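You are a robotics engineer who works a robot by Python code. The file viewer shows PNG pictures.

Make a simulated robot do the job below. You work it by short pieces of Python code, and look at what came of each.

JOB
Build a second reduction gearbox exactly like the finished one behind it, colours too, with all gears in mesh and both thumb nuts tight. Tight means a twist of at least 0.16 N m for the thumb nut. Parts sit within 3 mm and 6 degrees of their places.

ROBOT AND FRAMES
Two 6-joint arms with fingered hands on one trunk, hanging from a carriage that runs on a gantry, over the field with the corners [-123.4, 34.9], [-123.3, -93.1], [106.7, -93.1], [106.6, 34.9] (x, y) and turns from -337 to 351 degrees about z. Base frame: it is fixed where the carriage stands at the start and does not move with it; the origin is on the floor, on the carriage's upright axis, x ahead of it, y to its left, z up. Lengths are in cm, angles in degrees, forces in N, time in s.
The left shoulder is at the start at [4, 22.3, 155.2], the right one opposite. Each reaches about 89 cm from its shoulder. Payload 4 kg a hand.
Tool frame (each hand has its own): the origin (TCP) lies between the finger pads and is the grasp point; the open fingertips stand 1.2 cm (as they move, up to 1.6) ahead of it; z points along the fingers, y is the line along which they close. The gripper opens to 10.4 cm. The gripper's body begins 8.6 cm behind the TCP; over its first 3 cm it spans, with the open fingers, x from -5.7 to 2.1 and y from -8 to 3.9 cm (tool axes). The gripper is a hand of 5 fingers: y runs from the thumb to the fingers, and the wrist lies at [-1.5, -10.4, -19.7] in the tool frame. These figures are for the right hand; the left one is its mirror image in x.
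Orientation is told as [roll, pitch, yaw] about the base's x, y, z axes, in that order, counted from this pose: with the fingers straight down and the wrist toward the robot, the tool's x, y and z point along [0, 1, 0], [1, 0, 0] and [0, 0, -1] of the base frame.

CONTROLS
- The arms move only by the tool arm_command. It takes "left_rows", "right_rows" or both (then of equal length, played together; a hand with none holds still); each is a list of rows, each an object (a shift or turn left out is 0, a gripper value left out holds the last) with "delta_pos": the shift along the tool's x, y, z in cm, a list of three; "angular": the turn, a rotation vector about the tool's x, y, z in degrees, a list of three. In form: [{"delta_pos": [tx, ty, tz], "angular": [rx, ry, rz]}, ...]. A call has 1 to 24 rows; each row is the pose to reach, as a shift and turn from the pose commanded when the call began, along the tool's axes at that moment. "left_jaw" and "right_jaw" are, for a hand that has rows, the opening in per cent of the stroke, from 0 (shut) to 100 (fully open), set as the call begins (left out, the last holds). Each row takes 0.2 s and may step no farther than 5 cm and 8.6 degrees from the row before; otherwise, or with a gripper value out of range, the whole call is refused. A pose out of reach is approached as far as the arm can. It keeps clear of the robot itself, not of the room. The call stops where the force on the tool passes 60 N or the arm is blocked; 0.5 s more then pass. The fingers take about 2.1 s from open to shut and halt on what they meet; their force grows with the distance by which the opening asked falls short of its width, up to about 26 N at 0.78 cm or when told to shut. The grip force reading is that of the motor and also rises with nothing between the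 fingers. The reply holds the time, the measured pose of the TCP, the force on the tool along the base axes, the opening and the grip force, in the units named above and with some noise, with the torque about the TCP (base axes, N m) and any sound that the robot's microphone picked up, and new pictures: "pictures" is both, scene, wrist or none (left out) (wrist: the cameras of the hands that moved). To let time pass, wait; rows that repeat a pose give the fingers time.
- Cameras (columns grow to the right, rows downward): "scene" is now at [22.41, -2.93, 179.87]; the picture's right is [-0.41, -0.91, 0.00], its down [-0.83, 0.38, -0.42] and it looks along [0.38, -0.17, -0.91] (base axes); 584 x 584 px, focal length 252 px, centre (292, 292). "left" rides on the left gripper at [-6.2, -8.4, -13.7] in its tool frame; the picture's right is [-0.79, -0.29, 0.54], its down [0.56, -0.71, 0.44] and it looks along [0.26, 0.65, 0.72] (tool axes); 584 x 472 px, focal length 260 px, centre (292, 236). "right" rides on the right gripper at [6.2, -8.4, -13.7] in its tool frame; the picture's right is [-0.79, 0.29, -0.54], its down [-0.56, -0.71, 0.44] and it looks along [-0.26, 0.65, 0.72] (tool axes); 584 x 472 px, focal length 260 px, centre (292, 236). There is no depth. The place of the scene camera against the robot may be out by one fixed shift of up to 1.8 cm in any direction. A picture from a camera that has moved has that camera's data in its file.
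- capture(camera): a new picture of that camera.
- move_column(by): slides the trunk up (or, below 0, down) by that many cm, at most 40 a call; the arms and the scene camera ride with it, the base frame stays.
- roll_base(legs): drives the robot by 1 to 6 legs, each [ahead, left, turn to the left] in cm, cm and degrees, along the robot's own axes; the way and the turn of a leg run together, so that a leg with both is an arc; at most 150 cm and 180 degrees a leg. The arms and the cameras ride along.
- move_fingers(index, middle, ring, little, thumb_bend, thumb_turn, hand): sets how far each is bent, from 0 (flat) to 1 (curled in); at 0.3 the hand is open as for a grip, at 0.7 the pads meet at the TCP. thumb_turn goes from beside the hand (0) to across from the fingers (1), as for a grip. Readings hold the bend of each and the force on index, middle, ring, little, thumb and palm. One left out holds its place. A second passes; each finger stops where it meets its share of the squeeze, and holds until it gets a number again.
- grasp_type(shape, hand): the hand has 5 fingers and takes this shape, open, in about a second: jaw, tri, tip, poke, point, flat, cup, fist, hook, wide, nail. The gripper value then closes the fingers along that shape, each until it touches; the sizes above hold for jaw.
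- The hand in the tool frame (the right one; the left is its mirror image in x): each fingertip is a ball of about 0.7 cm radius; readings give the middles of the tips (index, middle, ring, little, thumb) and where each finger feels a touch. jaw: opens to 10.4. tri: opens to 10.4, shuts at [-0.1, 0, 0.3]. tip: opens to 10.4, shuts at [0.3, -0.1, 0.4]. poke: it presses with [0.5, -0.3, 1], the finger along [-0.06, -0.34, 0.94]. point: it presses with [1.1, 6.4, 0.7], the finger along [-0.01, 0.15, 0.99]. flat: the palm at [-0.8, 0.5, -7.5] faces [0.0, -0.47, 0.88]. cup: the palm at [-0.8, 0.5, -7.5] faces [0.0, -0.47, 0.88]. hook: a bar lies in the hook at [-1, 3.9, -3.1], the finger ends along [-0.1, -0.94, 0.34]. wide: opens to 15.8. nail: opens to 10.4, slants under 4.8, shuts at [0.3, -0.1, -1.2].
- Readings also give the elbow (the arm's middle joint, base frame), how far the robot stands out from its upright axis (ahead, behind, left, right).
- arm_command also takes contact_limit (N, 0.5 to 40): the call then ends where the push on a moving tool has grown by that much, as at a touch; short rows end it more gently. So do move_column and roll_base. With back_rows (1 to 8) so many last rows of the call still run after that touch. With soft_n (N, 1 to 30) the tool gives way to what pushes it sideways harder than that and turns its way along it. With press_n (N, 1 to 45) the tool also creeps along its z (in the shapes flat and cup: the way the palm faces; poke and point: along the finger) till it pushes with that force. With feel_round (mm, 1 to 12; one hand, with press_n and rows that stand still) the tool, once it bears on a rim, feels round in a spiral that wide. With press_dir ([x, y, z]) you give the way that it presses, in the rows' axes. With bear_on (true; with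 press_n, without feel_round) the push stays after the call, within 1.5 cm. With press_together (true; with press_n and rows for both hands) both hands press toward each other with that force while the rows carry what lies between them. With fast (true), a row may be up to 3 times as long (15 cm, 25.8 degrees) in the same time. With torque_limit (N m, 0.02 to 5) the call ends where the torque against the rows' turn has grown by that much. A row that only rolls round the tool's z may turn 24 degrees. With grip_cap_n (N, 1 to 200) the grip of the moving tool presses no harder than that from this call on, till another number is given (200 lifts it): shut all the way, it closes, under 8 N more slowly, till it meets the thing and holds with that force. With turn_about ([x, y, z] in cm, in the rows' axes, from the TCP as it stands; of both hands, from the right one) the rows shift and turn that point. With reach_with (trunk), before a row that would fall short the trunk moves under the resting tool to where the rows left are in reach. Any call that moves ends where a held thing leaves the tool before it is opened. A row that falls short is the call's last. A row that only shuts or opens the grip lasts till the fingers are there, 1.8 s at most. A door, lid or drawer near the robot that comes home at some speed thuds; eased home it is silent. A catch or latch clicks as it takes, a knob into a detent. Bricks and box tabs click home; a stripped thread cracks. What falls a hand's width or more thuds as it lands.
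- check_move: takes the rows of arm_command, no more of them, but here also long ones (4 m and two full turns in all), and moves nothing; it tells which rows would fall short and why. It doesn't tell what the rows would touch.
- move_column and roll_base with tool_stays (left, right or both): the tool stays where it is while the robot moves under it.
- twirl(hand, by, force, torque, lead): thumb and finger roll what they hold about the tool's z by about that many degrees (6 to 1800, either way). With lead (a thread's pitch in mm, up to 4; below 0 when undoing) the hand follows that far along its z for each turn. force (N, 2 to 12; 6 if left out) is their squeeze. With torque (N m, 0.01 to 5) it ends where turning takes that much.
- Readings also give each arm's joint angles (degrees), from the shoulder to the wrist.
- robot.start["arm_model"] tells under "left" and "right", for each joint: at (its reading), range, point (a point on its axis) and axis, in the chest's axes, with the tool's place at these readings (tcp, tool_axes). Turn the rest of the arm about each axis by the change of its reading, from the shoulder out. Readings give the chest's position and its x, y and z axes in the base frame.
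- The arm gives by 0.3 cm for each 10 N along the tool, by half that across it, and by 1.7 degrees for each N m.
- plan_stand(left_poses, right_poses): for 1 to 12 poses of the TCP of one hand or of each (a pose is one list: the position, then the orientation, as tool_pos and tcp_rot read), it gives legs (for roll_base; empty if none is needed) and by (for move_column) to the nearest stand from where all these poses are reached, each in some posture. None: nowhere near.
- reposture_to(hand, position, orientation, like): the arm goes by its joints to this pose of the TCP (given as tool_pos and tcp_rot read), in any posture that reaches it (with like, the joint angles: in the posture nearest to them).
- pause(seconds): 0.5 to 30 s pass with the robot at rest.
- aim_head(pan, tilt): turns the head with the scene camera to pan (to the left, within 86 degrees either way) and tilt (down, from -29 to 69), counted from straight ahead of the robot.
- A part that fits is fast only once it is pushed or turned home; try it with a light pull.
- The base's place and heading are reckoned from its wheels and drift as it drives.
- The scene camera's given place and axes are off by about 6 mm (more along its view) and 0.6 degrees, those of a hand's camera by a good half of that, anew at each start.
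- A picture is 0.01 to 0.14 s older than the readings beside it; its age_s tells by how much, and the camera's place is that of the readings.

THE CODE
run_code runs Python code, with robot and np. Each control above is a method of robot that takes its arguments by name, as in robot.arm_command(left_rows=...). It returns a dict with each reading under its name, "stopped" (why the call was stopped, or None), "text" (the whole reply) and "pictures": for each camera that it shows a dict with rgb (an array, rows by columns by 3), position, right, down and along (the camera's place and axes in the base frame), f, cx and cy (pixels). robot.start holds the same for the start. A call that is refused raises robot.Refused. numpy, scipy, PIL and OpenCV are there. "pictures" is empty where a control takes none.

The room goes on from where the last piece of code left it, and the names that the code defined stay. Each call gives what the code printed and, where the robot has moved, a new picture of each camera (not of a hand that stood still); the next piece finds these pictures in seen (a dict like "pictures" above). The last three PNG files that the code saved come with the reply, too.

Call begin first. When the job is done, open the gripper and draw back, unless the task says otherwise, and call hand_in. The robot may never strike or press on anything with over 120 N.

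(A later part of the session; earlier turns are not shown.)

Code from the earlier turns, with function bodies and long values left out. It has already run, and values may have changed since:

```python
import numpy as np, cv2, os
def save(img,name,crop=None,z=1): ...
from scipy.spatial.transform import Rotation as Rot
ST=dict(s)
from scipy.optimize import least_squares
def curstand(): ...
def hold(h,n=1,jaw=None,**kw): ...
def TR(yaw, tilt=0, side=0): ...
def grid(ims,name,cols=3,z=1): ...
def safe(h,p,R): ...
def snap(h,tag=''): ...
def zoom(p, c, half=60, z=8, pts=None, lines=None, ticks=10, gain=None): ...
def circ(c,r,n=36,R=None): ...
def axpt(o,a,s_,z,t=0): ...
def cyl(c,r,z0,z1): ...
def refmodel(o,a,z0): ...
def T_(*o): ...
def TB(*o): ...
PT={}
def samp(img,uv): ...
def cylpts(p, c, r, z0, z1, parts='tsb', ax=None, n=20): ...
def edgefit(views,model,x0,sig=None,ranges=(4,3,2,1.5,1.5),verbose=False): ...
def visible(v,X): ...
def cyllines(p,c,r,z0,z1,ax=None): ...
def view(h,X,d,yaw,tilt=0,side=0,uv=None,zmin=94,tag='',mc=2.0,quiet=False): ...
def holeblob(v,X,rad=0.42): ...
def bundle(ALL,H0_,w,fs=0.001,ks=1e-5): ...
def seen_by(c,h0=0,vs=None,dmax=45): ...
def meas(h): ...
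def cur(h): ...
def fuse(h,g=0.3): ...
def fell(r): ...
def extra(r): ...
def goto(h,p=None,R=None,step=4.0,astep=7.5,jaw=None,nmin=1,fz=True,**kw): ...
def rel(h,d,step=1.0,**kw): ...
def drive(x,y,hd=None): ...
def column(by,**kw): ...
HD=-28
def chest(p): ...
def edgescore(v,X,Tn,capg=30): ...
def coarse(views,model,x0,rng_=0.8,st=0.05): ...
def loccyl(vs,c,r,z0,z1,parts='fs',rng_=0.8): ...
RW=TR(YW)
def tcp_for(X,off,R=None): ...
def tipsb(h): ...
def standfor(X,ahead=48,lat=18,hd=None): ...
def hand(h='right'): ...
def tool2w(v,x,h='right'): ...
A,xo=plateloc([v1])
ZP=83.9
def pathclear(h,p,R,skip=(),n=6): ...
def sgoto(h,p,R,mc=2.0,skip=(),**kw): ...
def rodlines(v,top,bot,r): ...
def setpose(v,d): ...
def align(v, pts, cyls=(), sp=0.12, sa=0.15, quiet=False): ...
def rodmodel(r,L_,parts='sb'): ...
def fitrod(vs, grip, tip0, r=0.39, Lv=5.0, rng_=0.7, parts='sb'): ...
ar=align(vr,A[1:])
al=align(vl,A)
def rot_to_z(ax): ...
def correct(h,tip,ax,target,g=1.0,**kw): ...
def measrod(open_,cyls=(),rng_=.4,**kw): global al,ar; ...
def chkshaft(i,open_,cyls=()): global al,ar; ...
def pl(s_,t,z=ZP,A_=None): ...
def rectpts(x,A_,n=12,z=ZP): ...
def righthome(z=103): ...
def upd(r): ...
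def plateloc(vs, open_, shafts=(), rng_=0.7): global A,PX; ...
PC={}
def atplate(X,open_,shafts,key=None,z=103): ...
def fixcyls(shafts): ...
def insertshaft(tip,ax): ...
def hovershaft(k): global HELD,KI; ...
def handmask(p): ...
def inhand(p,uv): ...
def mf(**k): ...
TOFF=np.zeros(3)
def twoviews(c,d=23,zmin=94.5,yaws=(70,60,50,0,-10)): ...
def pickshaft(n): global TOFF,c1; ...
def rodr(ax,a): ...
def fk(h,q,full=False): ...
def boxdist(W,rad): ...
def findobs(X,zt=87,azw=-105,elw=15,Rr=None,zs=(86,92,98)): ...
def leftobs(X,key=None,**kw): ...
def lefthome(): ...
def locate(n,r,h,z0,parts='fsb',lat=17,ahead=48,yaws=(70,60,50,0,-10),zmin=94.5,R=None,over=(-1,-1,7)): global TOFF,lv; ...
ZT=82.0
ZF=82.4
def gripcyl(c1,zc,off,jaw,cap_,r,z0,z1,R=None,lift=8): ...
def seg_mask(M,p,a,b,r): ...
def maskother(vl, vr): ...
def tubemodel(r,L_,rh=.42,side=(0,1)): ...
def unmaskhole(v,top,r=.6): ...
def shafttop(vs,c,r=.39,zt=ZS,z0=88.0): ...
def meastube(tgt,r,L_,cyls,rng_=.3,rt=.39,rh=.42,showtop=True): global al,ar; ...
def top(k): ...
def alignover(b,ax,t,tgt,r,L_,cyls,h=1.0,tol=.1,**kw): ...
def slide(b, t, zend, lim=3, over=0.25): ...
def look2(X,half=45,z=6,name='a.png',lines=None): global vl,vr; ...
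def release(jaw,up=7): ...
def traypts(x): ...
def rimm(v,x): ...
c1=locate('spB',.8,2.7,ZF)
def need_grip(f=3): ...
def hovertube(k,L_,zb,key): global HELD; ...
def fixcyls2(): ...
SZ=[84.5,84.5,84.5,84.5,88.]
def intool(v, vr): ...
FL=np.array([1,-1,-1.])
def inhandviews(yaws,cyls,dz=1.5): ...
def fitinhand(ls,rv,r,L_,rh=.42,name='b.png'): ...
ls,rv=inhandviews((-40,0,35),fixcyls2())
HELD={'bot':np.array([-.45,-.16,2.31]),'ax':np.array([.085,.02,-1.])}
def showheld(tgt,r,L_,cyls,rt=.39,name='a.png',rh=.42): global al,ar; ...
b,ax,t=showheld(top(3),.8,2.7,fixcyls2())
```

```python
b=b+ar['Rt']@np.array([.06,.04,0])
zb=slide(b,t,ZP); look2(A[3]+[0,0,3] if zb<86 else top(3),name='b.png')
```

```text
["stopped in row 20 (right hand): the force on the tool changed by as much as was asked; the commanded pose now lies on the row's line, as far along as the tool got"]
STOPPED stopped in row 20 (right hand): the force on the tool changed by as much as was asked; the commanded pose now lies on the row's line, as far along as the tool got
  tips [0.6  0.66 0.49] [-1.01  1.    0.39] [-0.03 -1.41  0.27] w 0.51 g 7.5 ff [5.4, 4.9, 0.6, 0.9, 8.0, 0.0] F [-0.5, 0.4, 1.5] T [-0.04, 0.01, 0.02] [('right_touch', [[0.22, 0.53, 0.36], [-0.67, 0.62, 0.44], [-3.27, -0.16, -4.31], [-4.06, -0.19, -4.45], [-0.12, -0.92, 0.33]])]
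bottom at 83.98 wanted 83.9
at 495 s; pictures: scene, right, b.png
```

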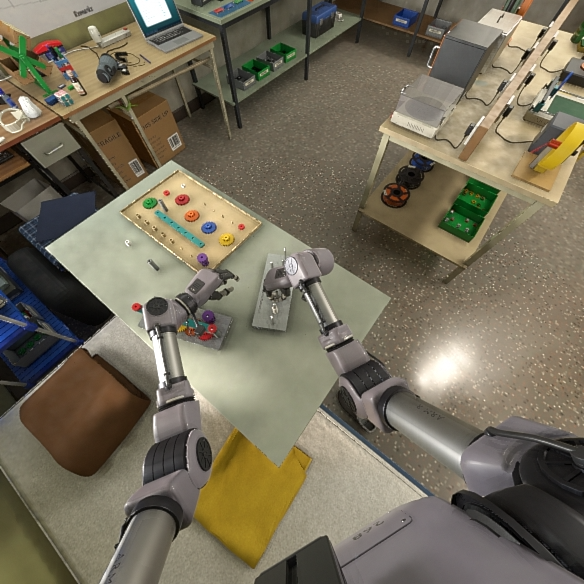

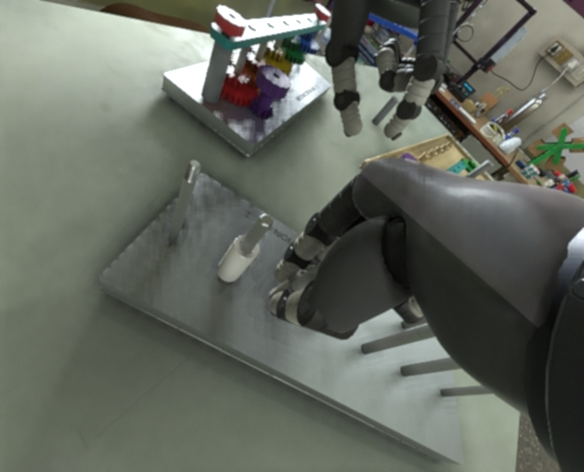

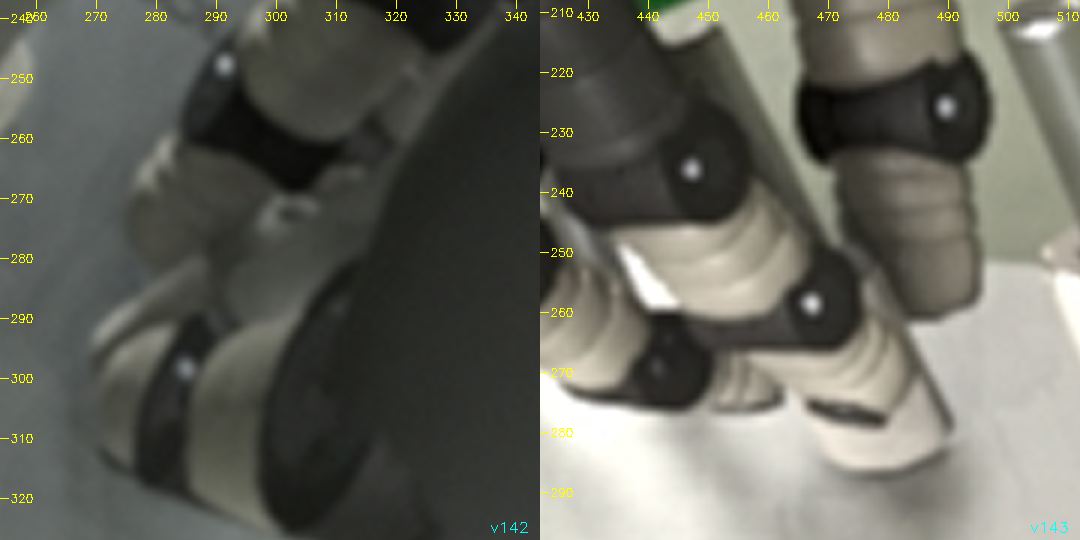

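```python
rel('right',[0,0,.8],step=.4); release(29)
look2(A[3]+[0,0,3],name='b.png')
c1=locate('spA',.8,1.8,ZT,lat=15,ahead=45)
print(ST['right_joint angles'])
```

```text
tips [0.8  2.33 0.42] [-1.05  2.2   0.43] [ 0.01 -2.3   0.34] w 2.91 g 0.0 ff [0.0, 0.0, 0.0, 0.0, 0.0, 0.1] F [-0.2, 0.6, -0.4] T [0.03, 0.02, 0.01] []
drive None [ 73.67  33.75 -27.94 137.93] []
   ["right hand out of reach, approached as far as the arm can: row 6 (row 6: the arm would meet the robot's body; short by 1.1 cm and 4.0 degrees)"]
loc [106.54   4.34] shift [-0.06  0.2 ] score 1.39 [(146, 41, 0.53), (147, 46, 0.41)]
[5.1, -11.1, 0.0, 112.8, 22.3, -98.6, -54.8]
at 514 s; pictures: scene, right, left, b.png, a.png
```

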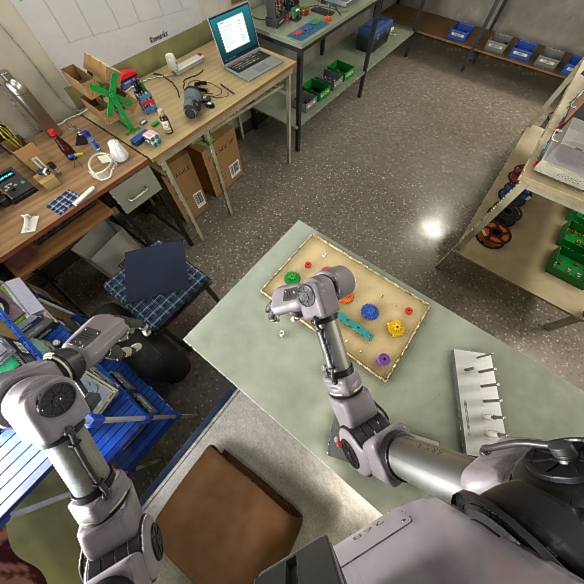

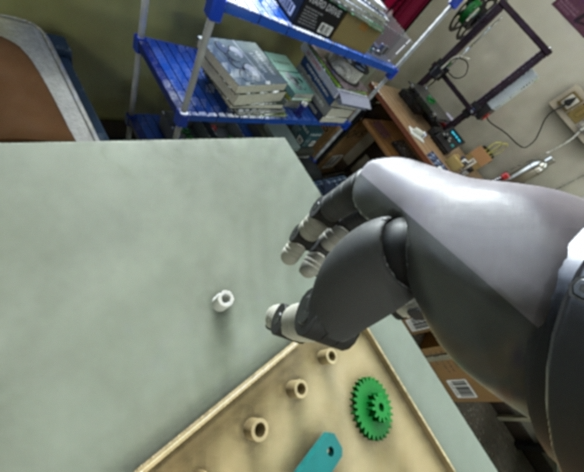

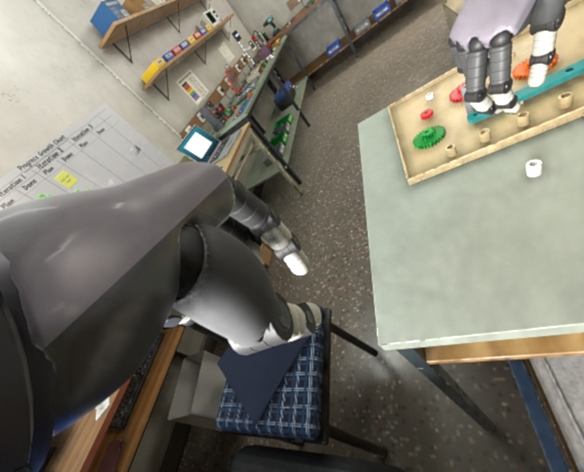

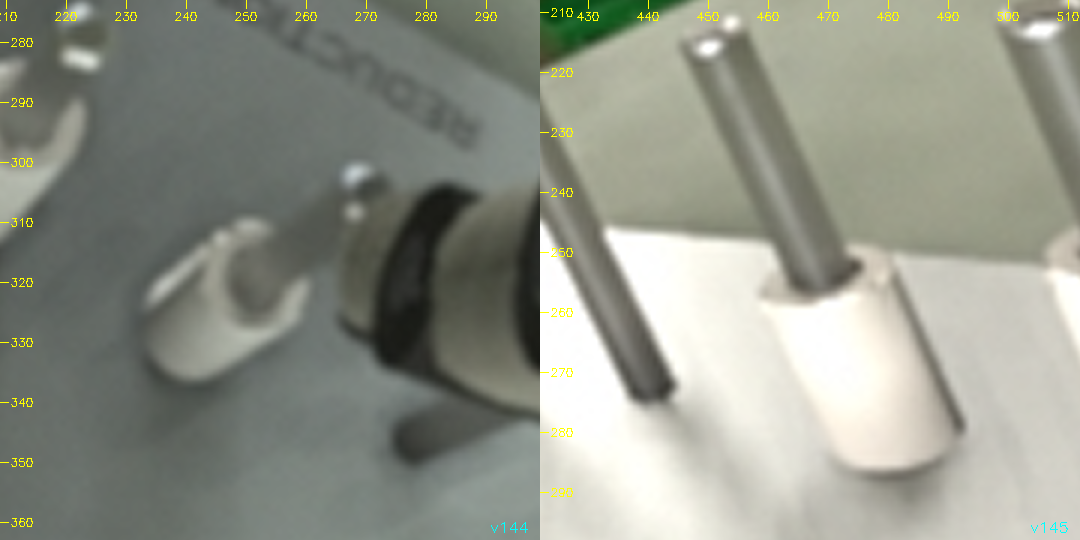

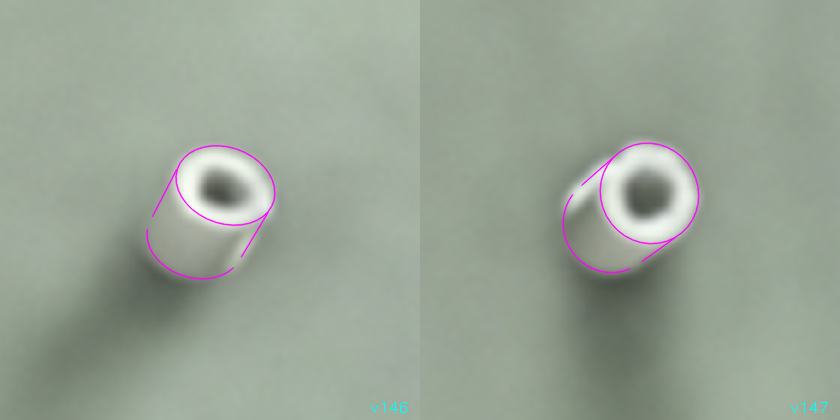

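```python
def locate(n,r,h,z0,parts='fsb',lat=17,ahead=48,yaws=(70,60,50,0,-10),zmin=94.5,R=None,over=(-1,-1,7),hd=None):
    global TOFF,lv
    c=PT[n]+TOFF; c[2]=z0+h; lefthome(); righthome(); x,y=standfor(c,ahead,lat,hd); drive(x,min(y,34))
    if hd is not None: drive(x,min(y,34),hd)
    v1=twoviews(c-[0,0,h/2],zmin=zmin,yaws=yaws)
    goto('right',[c[0]+over[0],c[1]+over[1],max(c[2]+over[2],zmin-1)],RW if R is None else R); upd(robot.pause(seconds=.5)); v2=snap('right'); lv=[v1,v2]
    c1=loccyl(lv,c,r,z0,z0+h,parts,0.6); TOFF=np.r_[(c1-PT[n])[:2],0]
    grid([zoom(v,c1-[0,0,h/2],35,6,lines=cyllines(v,c1,r,z0,z0+h),ticks=0) for v in lv],'a.png',4); return c1
def righthome(z=103):
    p,R=cur('right')
    if p[2]<z-3: goto('right',chest(np.r_[(rodr([0,0,1],-np.radians(curstand()[2]))@(p-np.r_[curstand()[:2],0]))[:2]+[0,-1.5],z-3]) if p[2]>91 else [p[0],p[1],z-3],R)
    goto('right',chest([49,-21,z]),TR(curstand()[2]+57.2))
def atplate(X,open_,shafts,key=None,z=103,**kw):
    righthome(z); lefthome()
    if abs(curstand()[2]-HD)>1.5: drive(*standfor(X,54,13.5),HD)
    else: drive(*standfor(X,54,13.5))
    goto('right',[X[0]-3,X[1]-4.5,z-2],RW); upd(robot.pause(seconds=.5)); v=snap('right'); plateloc([v],open_,shafts)
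    leftobs(X,key,**kw)
c1=locate('spA',.8,1.8,ZT,hd=-10,yaws=(80,70,60))
print(ST['right_joint angles'])
```

```text
drive None [ 62.25  29.38 -27.94 138.07] []
drive None [ 62.22  29.35  -9.99 138.07] []
loc [106.64   4.33] shift [ 0.1  -0.01] score 1.45 [(148, 44, 0.35), (149, 45, 0.39)]
[5.1, -5.4, 0.0, 111.7, 17.3, -87.2, -36.3]
at 524 s; pictures: scene, right, left, a.png
```

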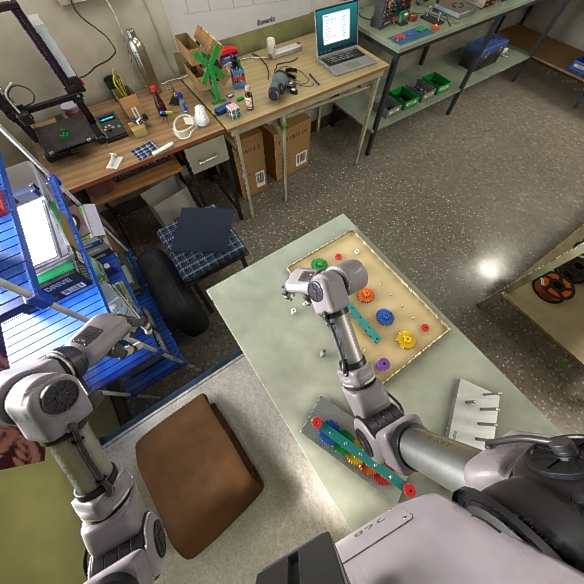

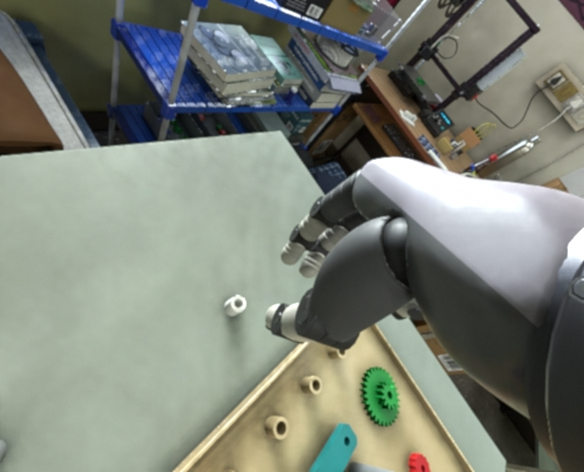

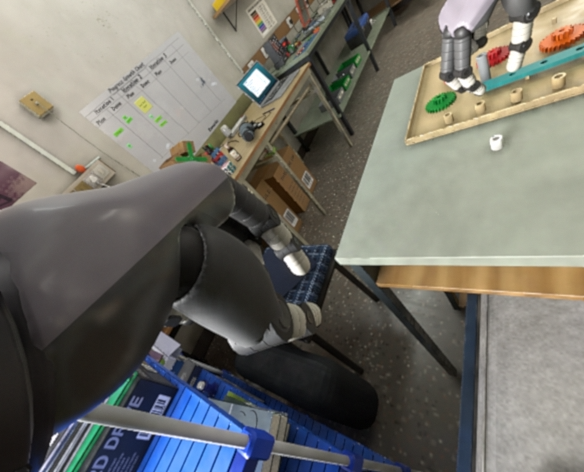

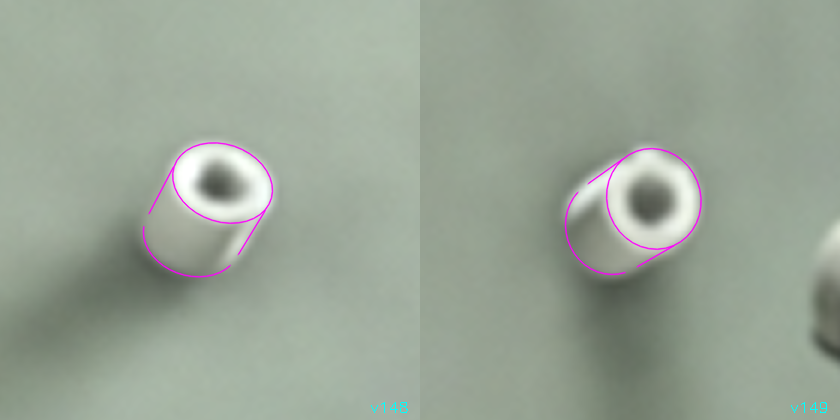

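```python
gripcyl(c1,83.1,[-.15,-.05,.35],29,6,.8,ZT,ZT+1.8); os.replace('a.png','b.png'); need_grip()
SZ=[84.5,84.5,84.5,87.,88.]
b,ax,t=hovertube(2,1.8,83.1+.35-ZT,'S2')
```

```text
tips [0.71 1.33 0.36] [-1.04  1.25  0.38] [ 0.06 -1.06  0.4 ] w 0.65 g 4.4 ff [2.0, 3.1, 0.0, 0.1, 4.9, 0.1] F [-0.2, -0.8, -0.3] T [-0.01, 0.01, 0.0] [('right_touch', [[0.29, 0.94, 0.44], [-0.72, 0.83, 0.37], None, None, [-0.07, -0.48, 0.44]])]
  tips [0.71 1.33 0.36] [-1.04  1.25  0.38] [ 0.06 -1.06  0.4 ] w 0.65 g 4.2 ff [1.9, 3.1, 0.1, 0.0, 4.9, 0.1] F [0.6, 0.9, 0.3] T [0.0, -0.04, 0.0] [('right_touch', [[0.32, 0.88, 0.42], [-0.74, 0.8, 0.37], None, None, [-0.14, -0.51, 0.42]])]
  tips [0.71 1.33 0.36] [-1.04  1.25  0.38] [ 0.06 -1.06  0.4 ] w 0.65 g 4.8 ff [1.9, 3.2, 0.0, 0.0, 4.8, 0.1] F [-0.1, -0.4, 0.0] T [0.01, 0.01, -0.01] [('right_touch', [[0.33, 0.9, 0.41], [-0.7, 0.76, 0.42], None, None, [-0.08, -0.5, 0.43]])]
drive None [  7.4   21.67 -27.55 138.09] []
  plate [-0.02 -0.02  0.03] 0.81 [(153, 92, 0.32)]
  obs az -107 el 26 d 24 [ 60.06 -10.21  93.29]
  tips [0.71 1.33 0.36] [-1.03  1.16  0.44] [ 0.   -1.17  0.34] w 0.68 g 4.2 ff [2.5, 3.7, 0.0, 0.0, 5.0, 0.0] F [0.4, 0.9, -0.5] T [0.01, -0.04, -0.01] [('right_touch', [[0.28, 0.9, 0.4], [-0.77, 0.73, 0.4], None, None, [-0.06, -0.57, 0.45]])]
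  align right [-0.07 -0.02  0.   -0.04  0.01  0.04] holes [] edges [17, 17, 19, 17, 12, 11, 20]
  align left [-0.09  0.09 -0.   -0.04  0.02 -0.04] holes [] edges [17, 19, 20, 20, 3, 0, 18]
  target [ 0.01 -0.02] [(154, 19, 0.24), (155, 23, 0.21)]
  tube in tool [-0.22  0.06  1.34] tilt [-2.57  0.73] [(154, 25, 0.44), (155, 8, 0.25)] vs target [0.16 0.   1.44]
at 546 s; pictures: scene, right, left, b.png, a.png
```

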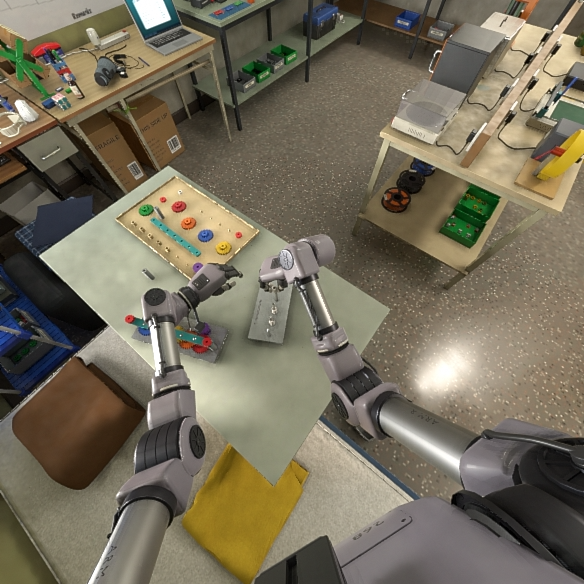

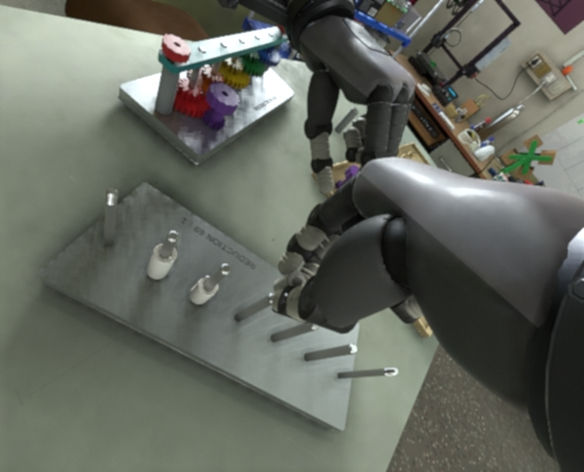

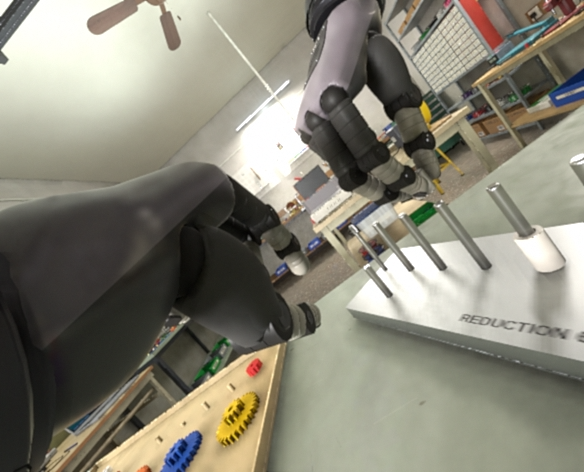

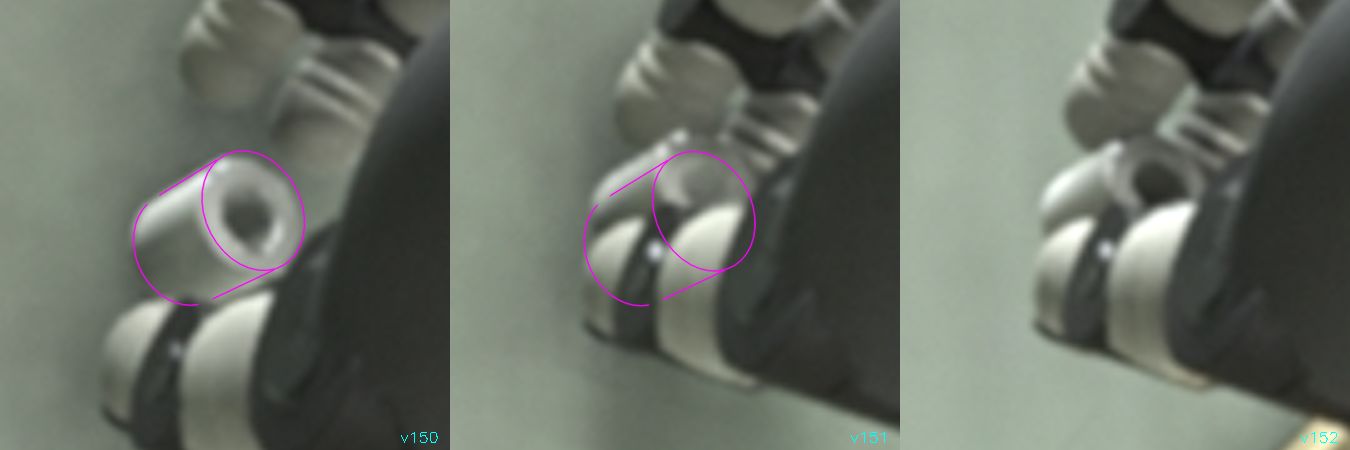

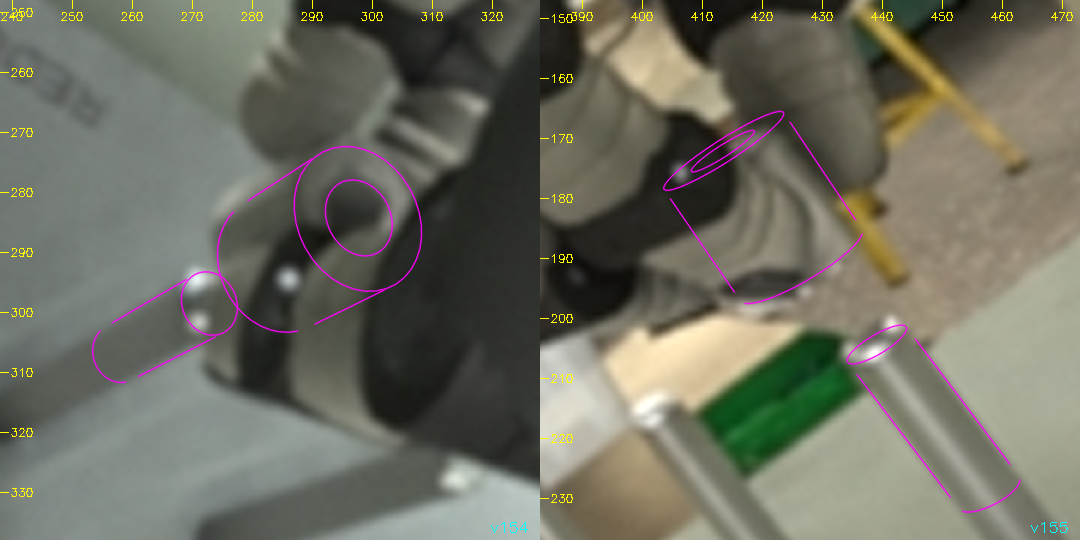

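```python
def touchcentre(r,n=5):
    P_=[]
    for i in range(n):
        upd(robot.pause(seconds=.5)); t=ST.get('right_touch')
        if t and all(t[j] is not None for j in(0,1,4)): P_.append([t[0],t[1],t[4]])
    P_=np.mean(P_,0); o=least_squares(lambda x:np.r_[np.linalg.norm(P_[:,:2]-x[:2],axis=1)-x[2],(x[2]-r)*.05],[0,0,r]); print('  touch',P_.round(2).tolist(),'centre',o.x); return o.x[:2],P_[:,2]
cc,zz=touchcentre(.8)
HELD={'bot':np.array([cc[0],cc[1],1.42]),'ax':np.array([0,0,-1.])}
b,ax,t=showheld(top(2),.8,1.8,fixcyls2())
```

```text
touch [[0.29, 0.9, 0.3], [-0.72, 0.77, 0.38], [-0.12, -0.58, 0.32]] centre [-0.14  0.22  0.8 ]
  target [ 0.01 -0.01] [(156, 19, 0.22), (157, 23, 0.19)]
  vs target [0.27 0.15 1.37] tilt [ 0.19 -0.01]
at 549 s; pictures: scene, a.png
```

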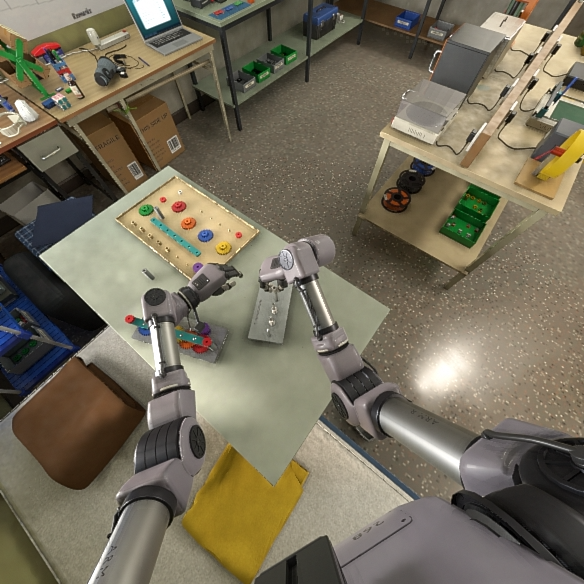

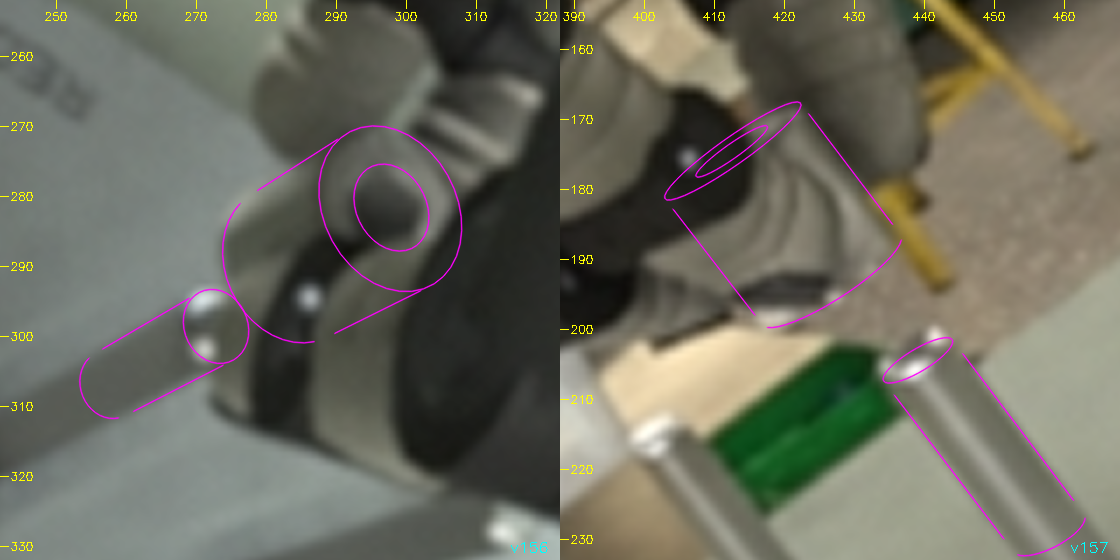

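```python
HELD['bot']+=[-.02,.03,0]
correct('right',tool2w(ar,HELD['bot']),ax,t+[0,0,1.2]); b,ax,t=showheld(top(2),.8,1.8,fixcyls2())
zb=slide(b,t,85.5,over=0)
if zb<87: release(29)
look2(A[2]+[0,0,3] if zb<87 else top(2),name='b.png')
```

```text
target [ 0.01 -0.02] [(158, 16, 0.27), (159, 24, 0.21)]
  vs target [0.06 0.04 1.13] tilt [-0.45  0.11]
  tips [0.73 1.31 0.38] [-1.    1.22  0.38] [-0.04 -1.06  0.27] w 0.71 g 5.9 ff [2.9, 4.7, 0.0, 0.0, 6.2, 0.0] F [0.4, 0.4, 0.9] T [0.01, -0.03, 0.0] [('right_touch', [[0.31, 0.91, 0.42], [-0.75, 0.86, 0.42], None, None, [-0.11, -0.56, 0.31]])]
bottom at 85.5 wanted 85.5
  tips [0.81 2.27 0.36] [-0.98  2.29  0.35] [ 0.02 -2.27  0.33] w 3.12 g 0.0 ff [0.1, 0.0, 0.1, 0.1, 0.1, 0.1] F [-1.2, -0.1, -0.5] T [-0.02, 0.02, -0.01] []
at 561 s; pictures: scene, right, a.png, b.png
```

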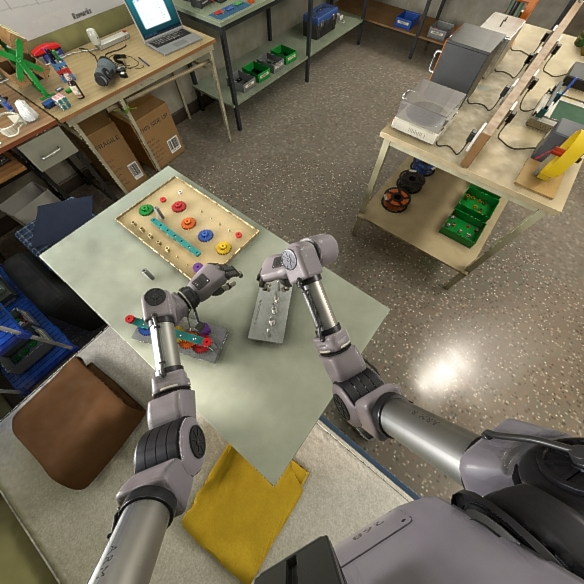

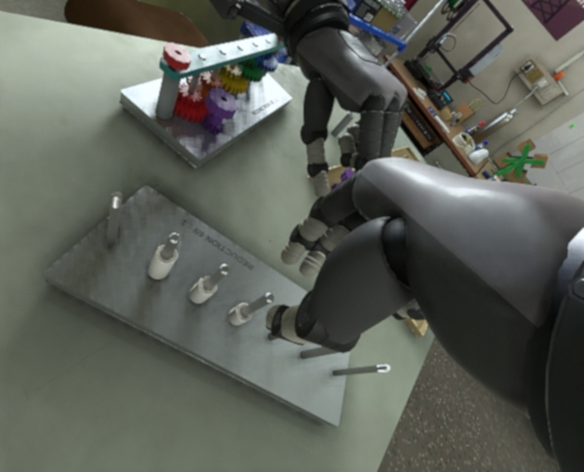

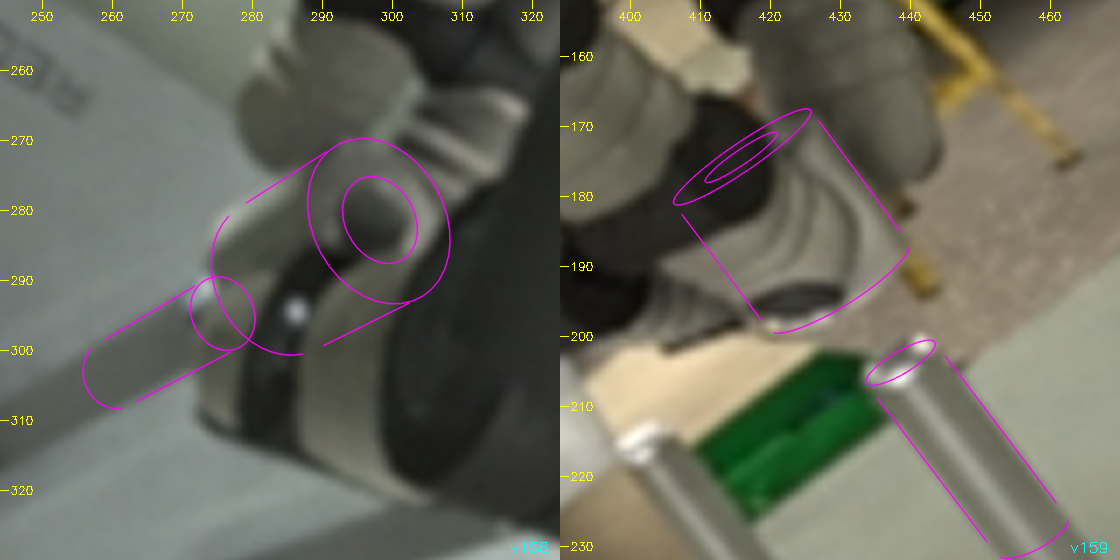

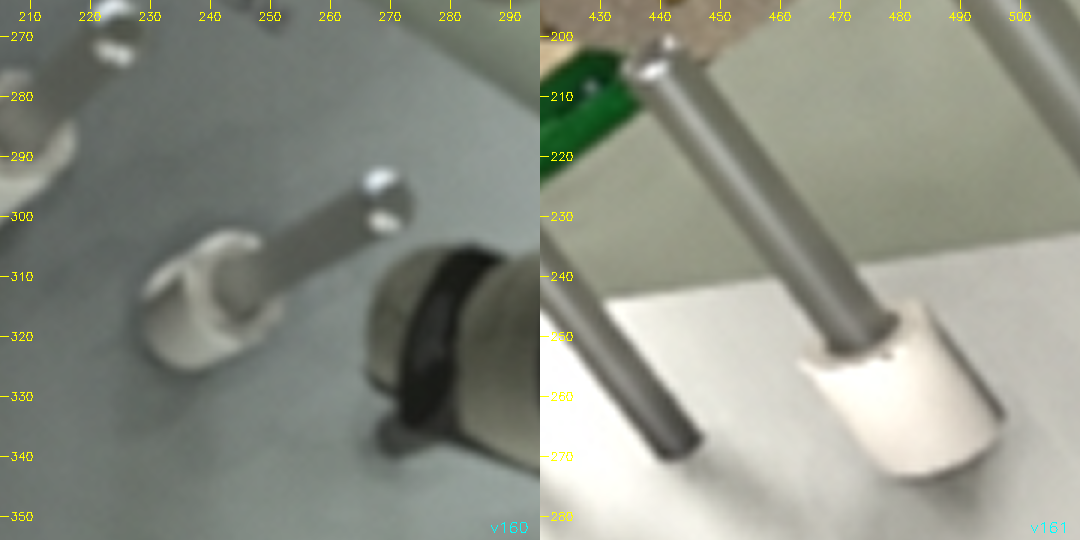

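```python
SZ=[84.5,84.5,86.2,87.,88.]
c1=locate('spS',.8,.9,ZF)
g=tcp_for([c1[0],c1[1],ZF+.7],[-.15,0,.35]); goto('right',g+[0,0,2.5],RW,jaw=28); fuse('right'); goto('right',g+[0,0,.5],RW,step=1,fz=False,contact_limit=3)
r=rel('right',[0,0,-.8],step=.08,contact_limit=1.5); hand(); print(cur('right')[0],g)
v=snap('right'); save(zoom(v,c1,45,7,lines=cyllines(v,c1,.8,ZF,ZF+.9)),'b.png')
```

```text
drive None [ 78.48   8.69 -27.6  137.98] []
loc [112.78 -28.81] shift [-0.03 -0.19] score 1.47 [(162, 34, 0.54), (163, 46, 0.32)]
   ["stopped in row 8 (right hand): the force on the tool changed by as much as was asked; the commanded pose now lies on the row's line, as far along as the tool got"]
STOPPED stopped in row 8 (right hand): the force on the tool changed by as much as was asked; the commanded pose now lies on the row's line, as far along as the tool got
  tips [0.65 2.11 0.41] [-0.98  2.09  0.4 ] [-0.04 -2.2   0.3 ] w 2.91 g 0.1 ff [0.0, 0.1, 0.0, 0.0, 0.3, 0.0] F [0.3, 0.4, 0.1] T [-0.03, 0.02, -0.02] [('right_touch', [None, None, None, None, [0.34, -2.59, 1.15]])]
[112.66 -28.68  83.62] [112.71 -28.68  83.45]
at 579 s; pictures: scene, right, left, a.png, b.png
```

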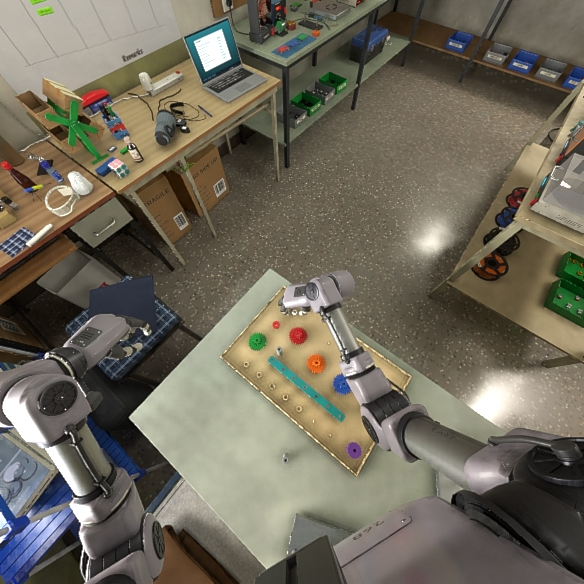

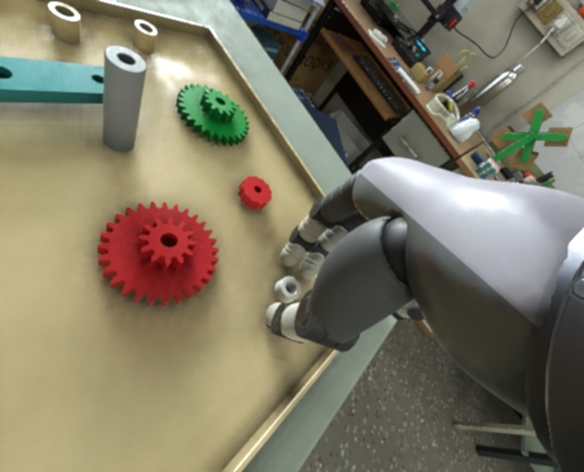

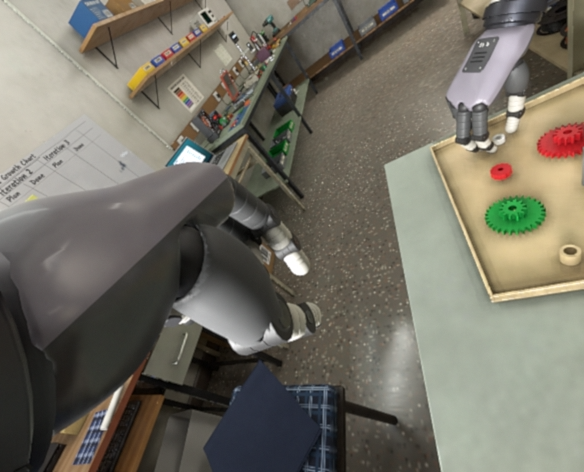

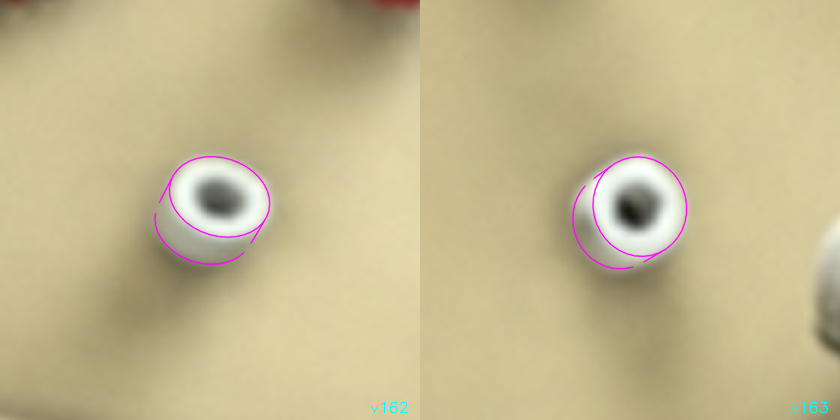

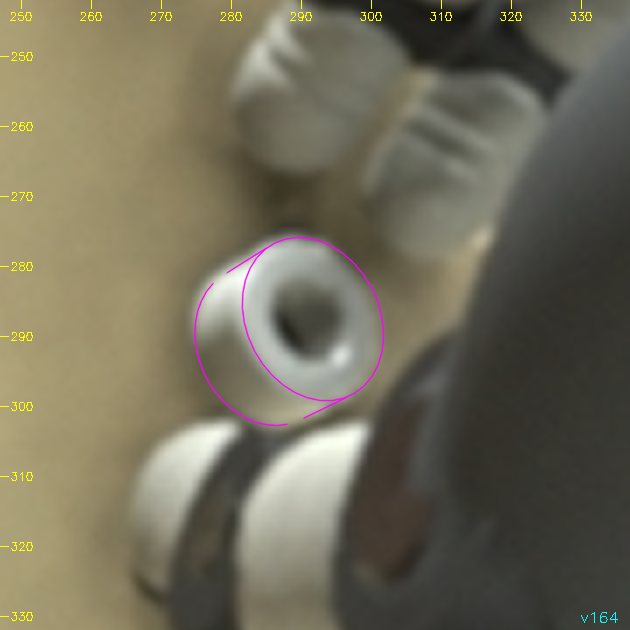

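```python
hold('right',1,jaw=0,grip_cap_n=4.5); hold('right',3); hand(); v1=snap('right')
rel('right',[0,0,1.0],step=.3); hand(); cc,zz=touchcentre(.8); hand(); v2=snap('right')
grid([zoom(v,(290,288),35,8,ticks=0) for v in(v1,v2)],'a.png',2)
```

```text
tips [0.62 1.02 0.4 ] [-0.92  0.96  0.36] [-0.04 -1.42  0.31] w 0.88 g 4.8 ff [2.6, 2.5, 0.1, 0.0, 4.7, 0.0] F [0.4, 0.0, 1.0] T [0.03, 0.04, 0.0] [('right_touch', [[0.41, 0.7, 0.45], [-0.64, 0.63, 0.36], None, None, [-0.01, -0.87, 0.29]])]
  tips [0.62 1.02 0.4 ] [-0.92  0.96  0.36] [-0.04 -1.42  0.31] w 0.87 g 4.4 ff [2.3, 2.5, 0.1, 0.0, 4.4, 0.0] F [0.6, -1.1, 0.4] T [0.0, -0.03, 0.0] [('right_touch', [[0.32, 0.53, 0.34], [-0.59, 0.56, 0.38], None, None, [-0.01, -0.84, 0.28]])]
  touch [[0.34, 0.62, 0.38], [-0.64, 0.59, 0.41], [0.0, -0.8, 0.31]] centre [-0.13 -0.02  0.79]
  tips [0.62 1.02 0.4 ] [-0.92  0.96  0.36] [-0.04 -1.42  0.31] w 0.87 g 4.8 ff [2.3, 2.6, 0.1, 0.1, 4.5, 0.0] F [-0.2, -0.3, 0.1] T [0.02, 0.05, 0.02] [('right_touch', [[0.32, 0.66, 0.34], [-0.62, 0.61, 0.41], None, None, [-0.02, -0.79, 0.3]])]
at 585 s; pictures: scene, right, a.png
```

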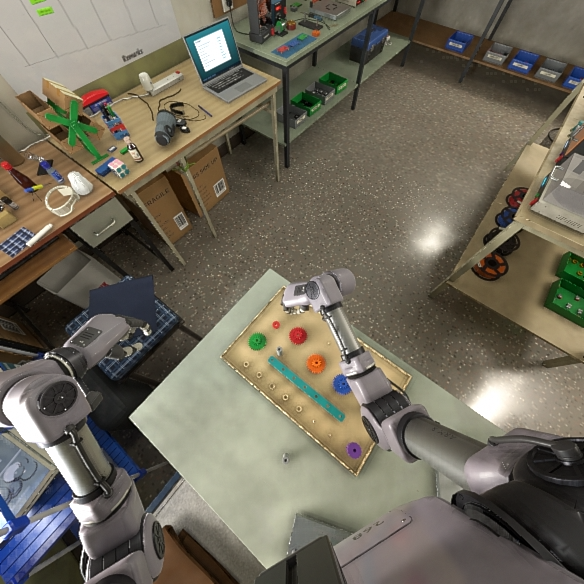

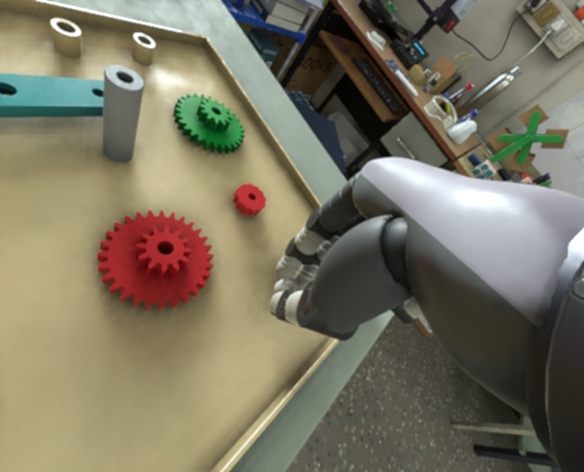

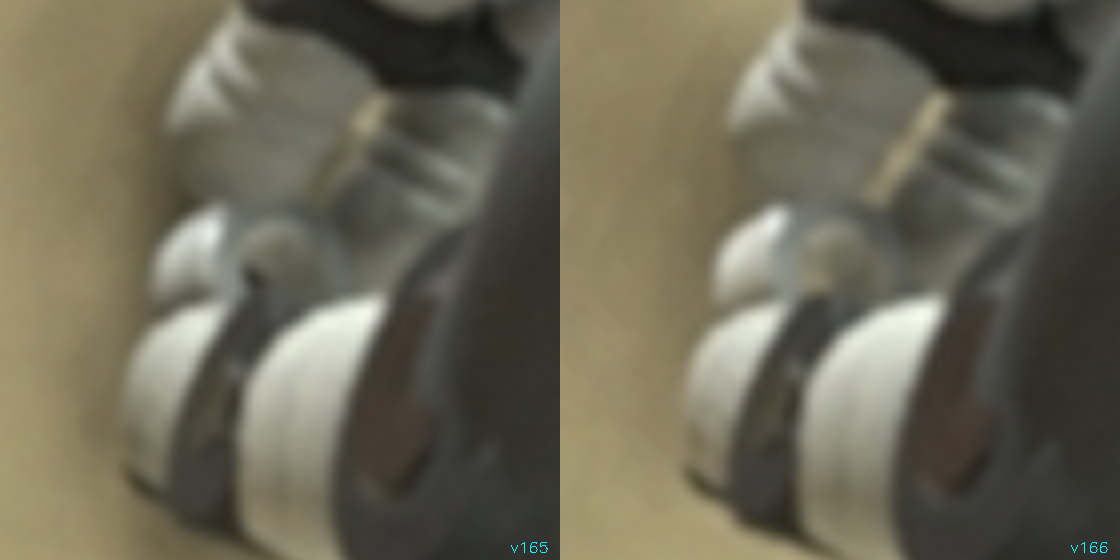

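```python
rel('right',[0,0,9],step=1.5); hand(); need_grip()
atplate(A[1],[],range(5),'S1'); hand(); need_grip()
cc,zz=touchcentre(.8)
HELD={'bot':np.array([cc[0],cc[1],1.17]),'ax':np.array([0,0,-1.])}
goto('right',tcp_for(top(1)+[0,0,4],HELD['bot']),RW); goto('right',tcp_for(top(1)+[0,0,1.3],HELD['bot']),RW,step=2,contact_limit=4)
b,ax,t=showheld(top(1),.8,.9,fixcyls2())
```

```text
tips [0.61 0.98 0.33] [-0.92  0.96  0.36] [ 0.09 -1.48  0.19] w 1.12 g 4.6 ff [2.2, 2.2, 0.0, 0.0, 3.9, 0.0] F [0.1, -0.5, -0.3] T [-0.02, -0.02, 0.01] [('right_touch', [[0.22, 0.46, 0.3], [-0.57, 0.52, 0.37], None, None, [-0.15, -0.88, 0.35]])]
drive None [  9.06  18.75 -27.85 138.06] []
  plate [ 0.09 -0.06  0.03] 0.87 [(167, 95, 0.28)]
  obs az -113 el 18 d 22 [ 64.31 -15.04  89.38]
  tips [0.66 1.09 0.37] [-0.92  0.96  0.36] [ 0.03 -1.4   0.34] w 0.91 g 4.5 ff [1.7, 3.0, 0.1, 0.0, 4.2, 0.0] F [-0.6, 0.2, -0.5] T [0.0, -0.03, -0.03] [('right_touch', [[0.32, 0.62, 0.42], [-0.66, 0.48, 0.46], None, None, [-0.04, -0.83, 0.39]])]
  touch [[0.3, 0.62, 0.41], [-0.67, 0.62, 0.38], [-0.08, -0.84, 0.35]] centre [-0.18 -0.04  0.81]
  target [0. 0.] [(168, 15, 0.17), (169, 23, 0.36)]
  vs target [ 0.01 -0.04  1.29] tilt [-0.23  0.2 ]
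at 604 s; pictures: scene, right, left, a.png
```

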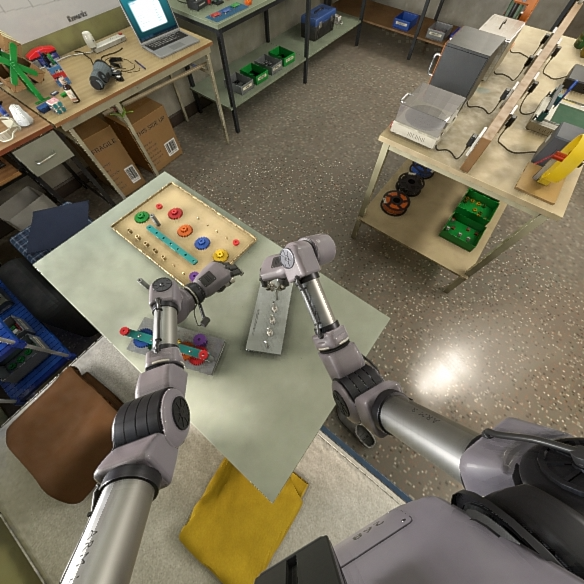

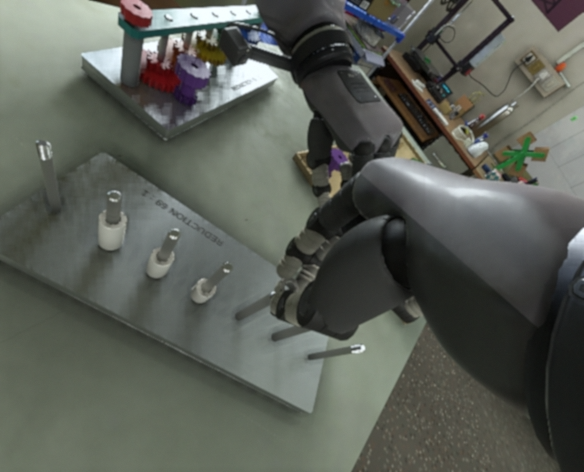

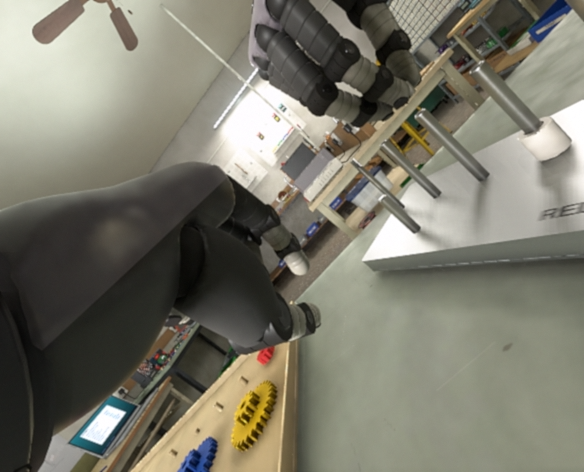

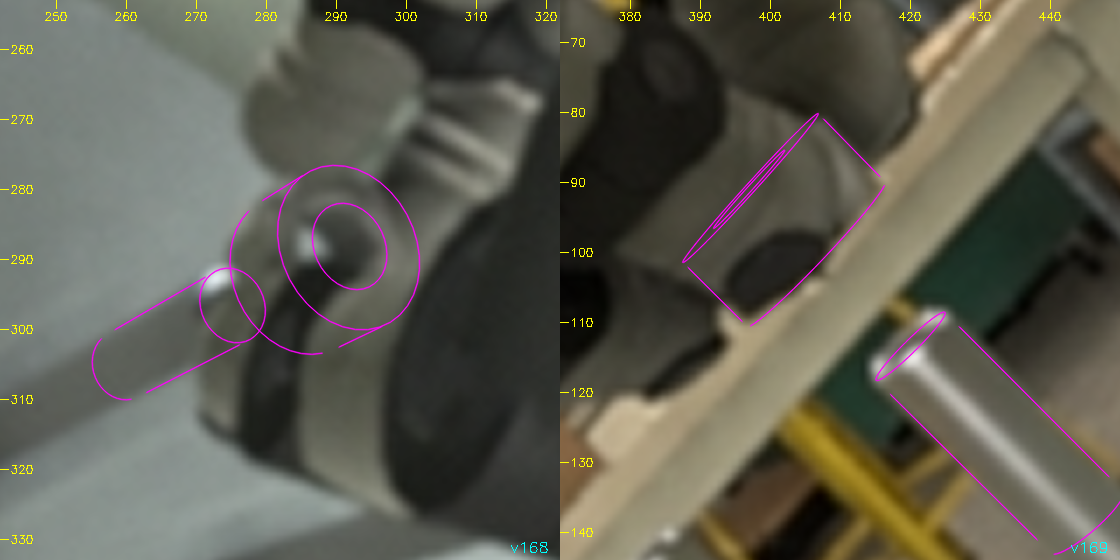

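```python
zb=slide(b,t,85.75,lim=2.5,over=0)
if zb<88: release(29)
look2(A[1]+[0,0,3] if zb<88 else top(1),name='b.png')
```

```text
tips [0.6  0.94 0.41] [-0.96  0.99  0.37] [ 0.01 -1.48  0.29] w 0.88 g 5.1 ff [1.9, 2.6, 0.0, 0.0, 4.0, 0.0] F [0.5, 0.2, -1.0] T [0.0, -0.02, 0.0] [('right_touch', [[0.29, 0.6, 0.43], [-0.75, 0.57, 0.41], None, None, [-0.06, -0.8, 0.42]])]
bottom at 85.75 wanted 85.75
  tips [0.67 2.21 0.4 ] [-0.98  2.27  0.43] [ 0.02 -2.35  0.28] w 2.89 g 0.1 ff [0.0, 0.1, 0.0, 0.1, 0.0, 0.0] F [0.0, -1.2, 0.2] T [-0.01, 0.02, 0.02] []
at 614 s; pictures: scene, right, b.png
```

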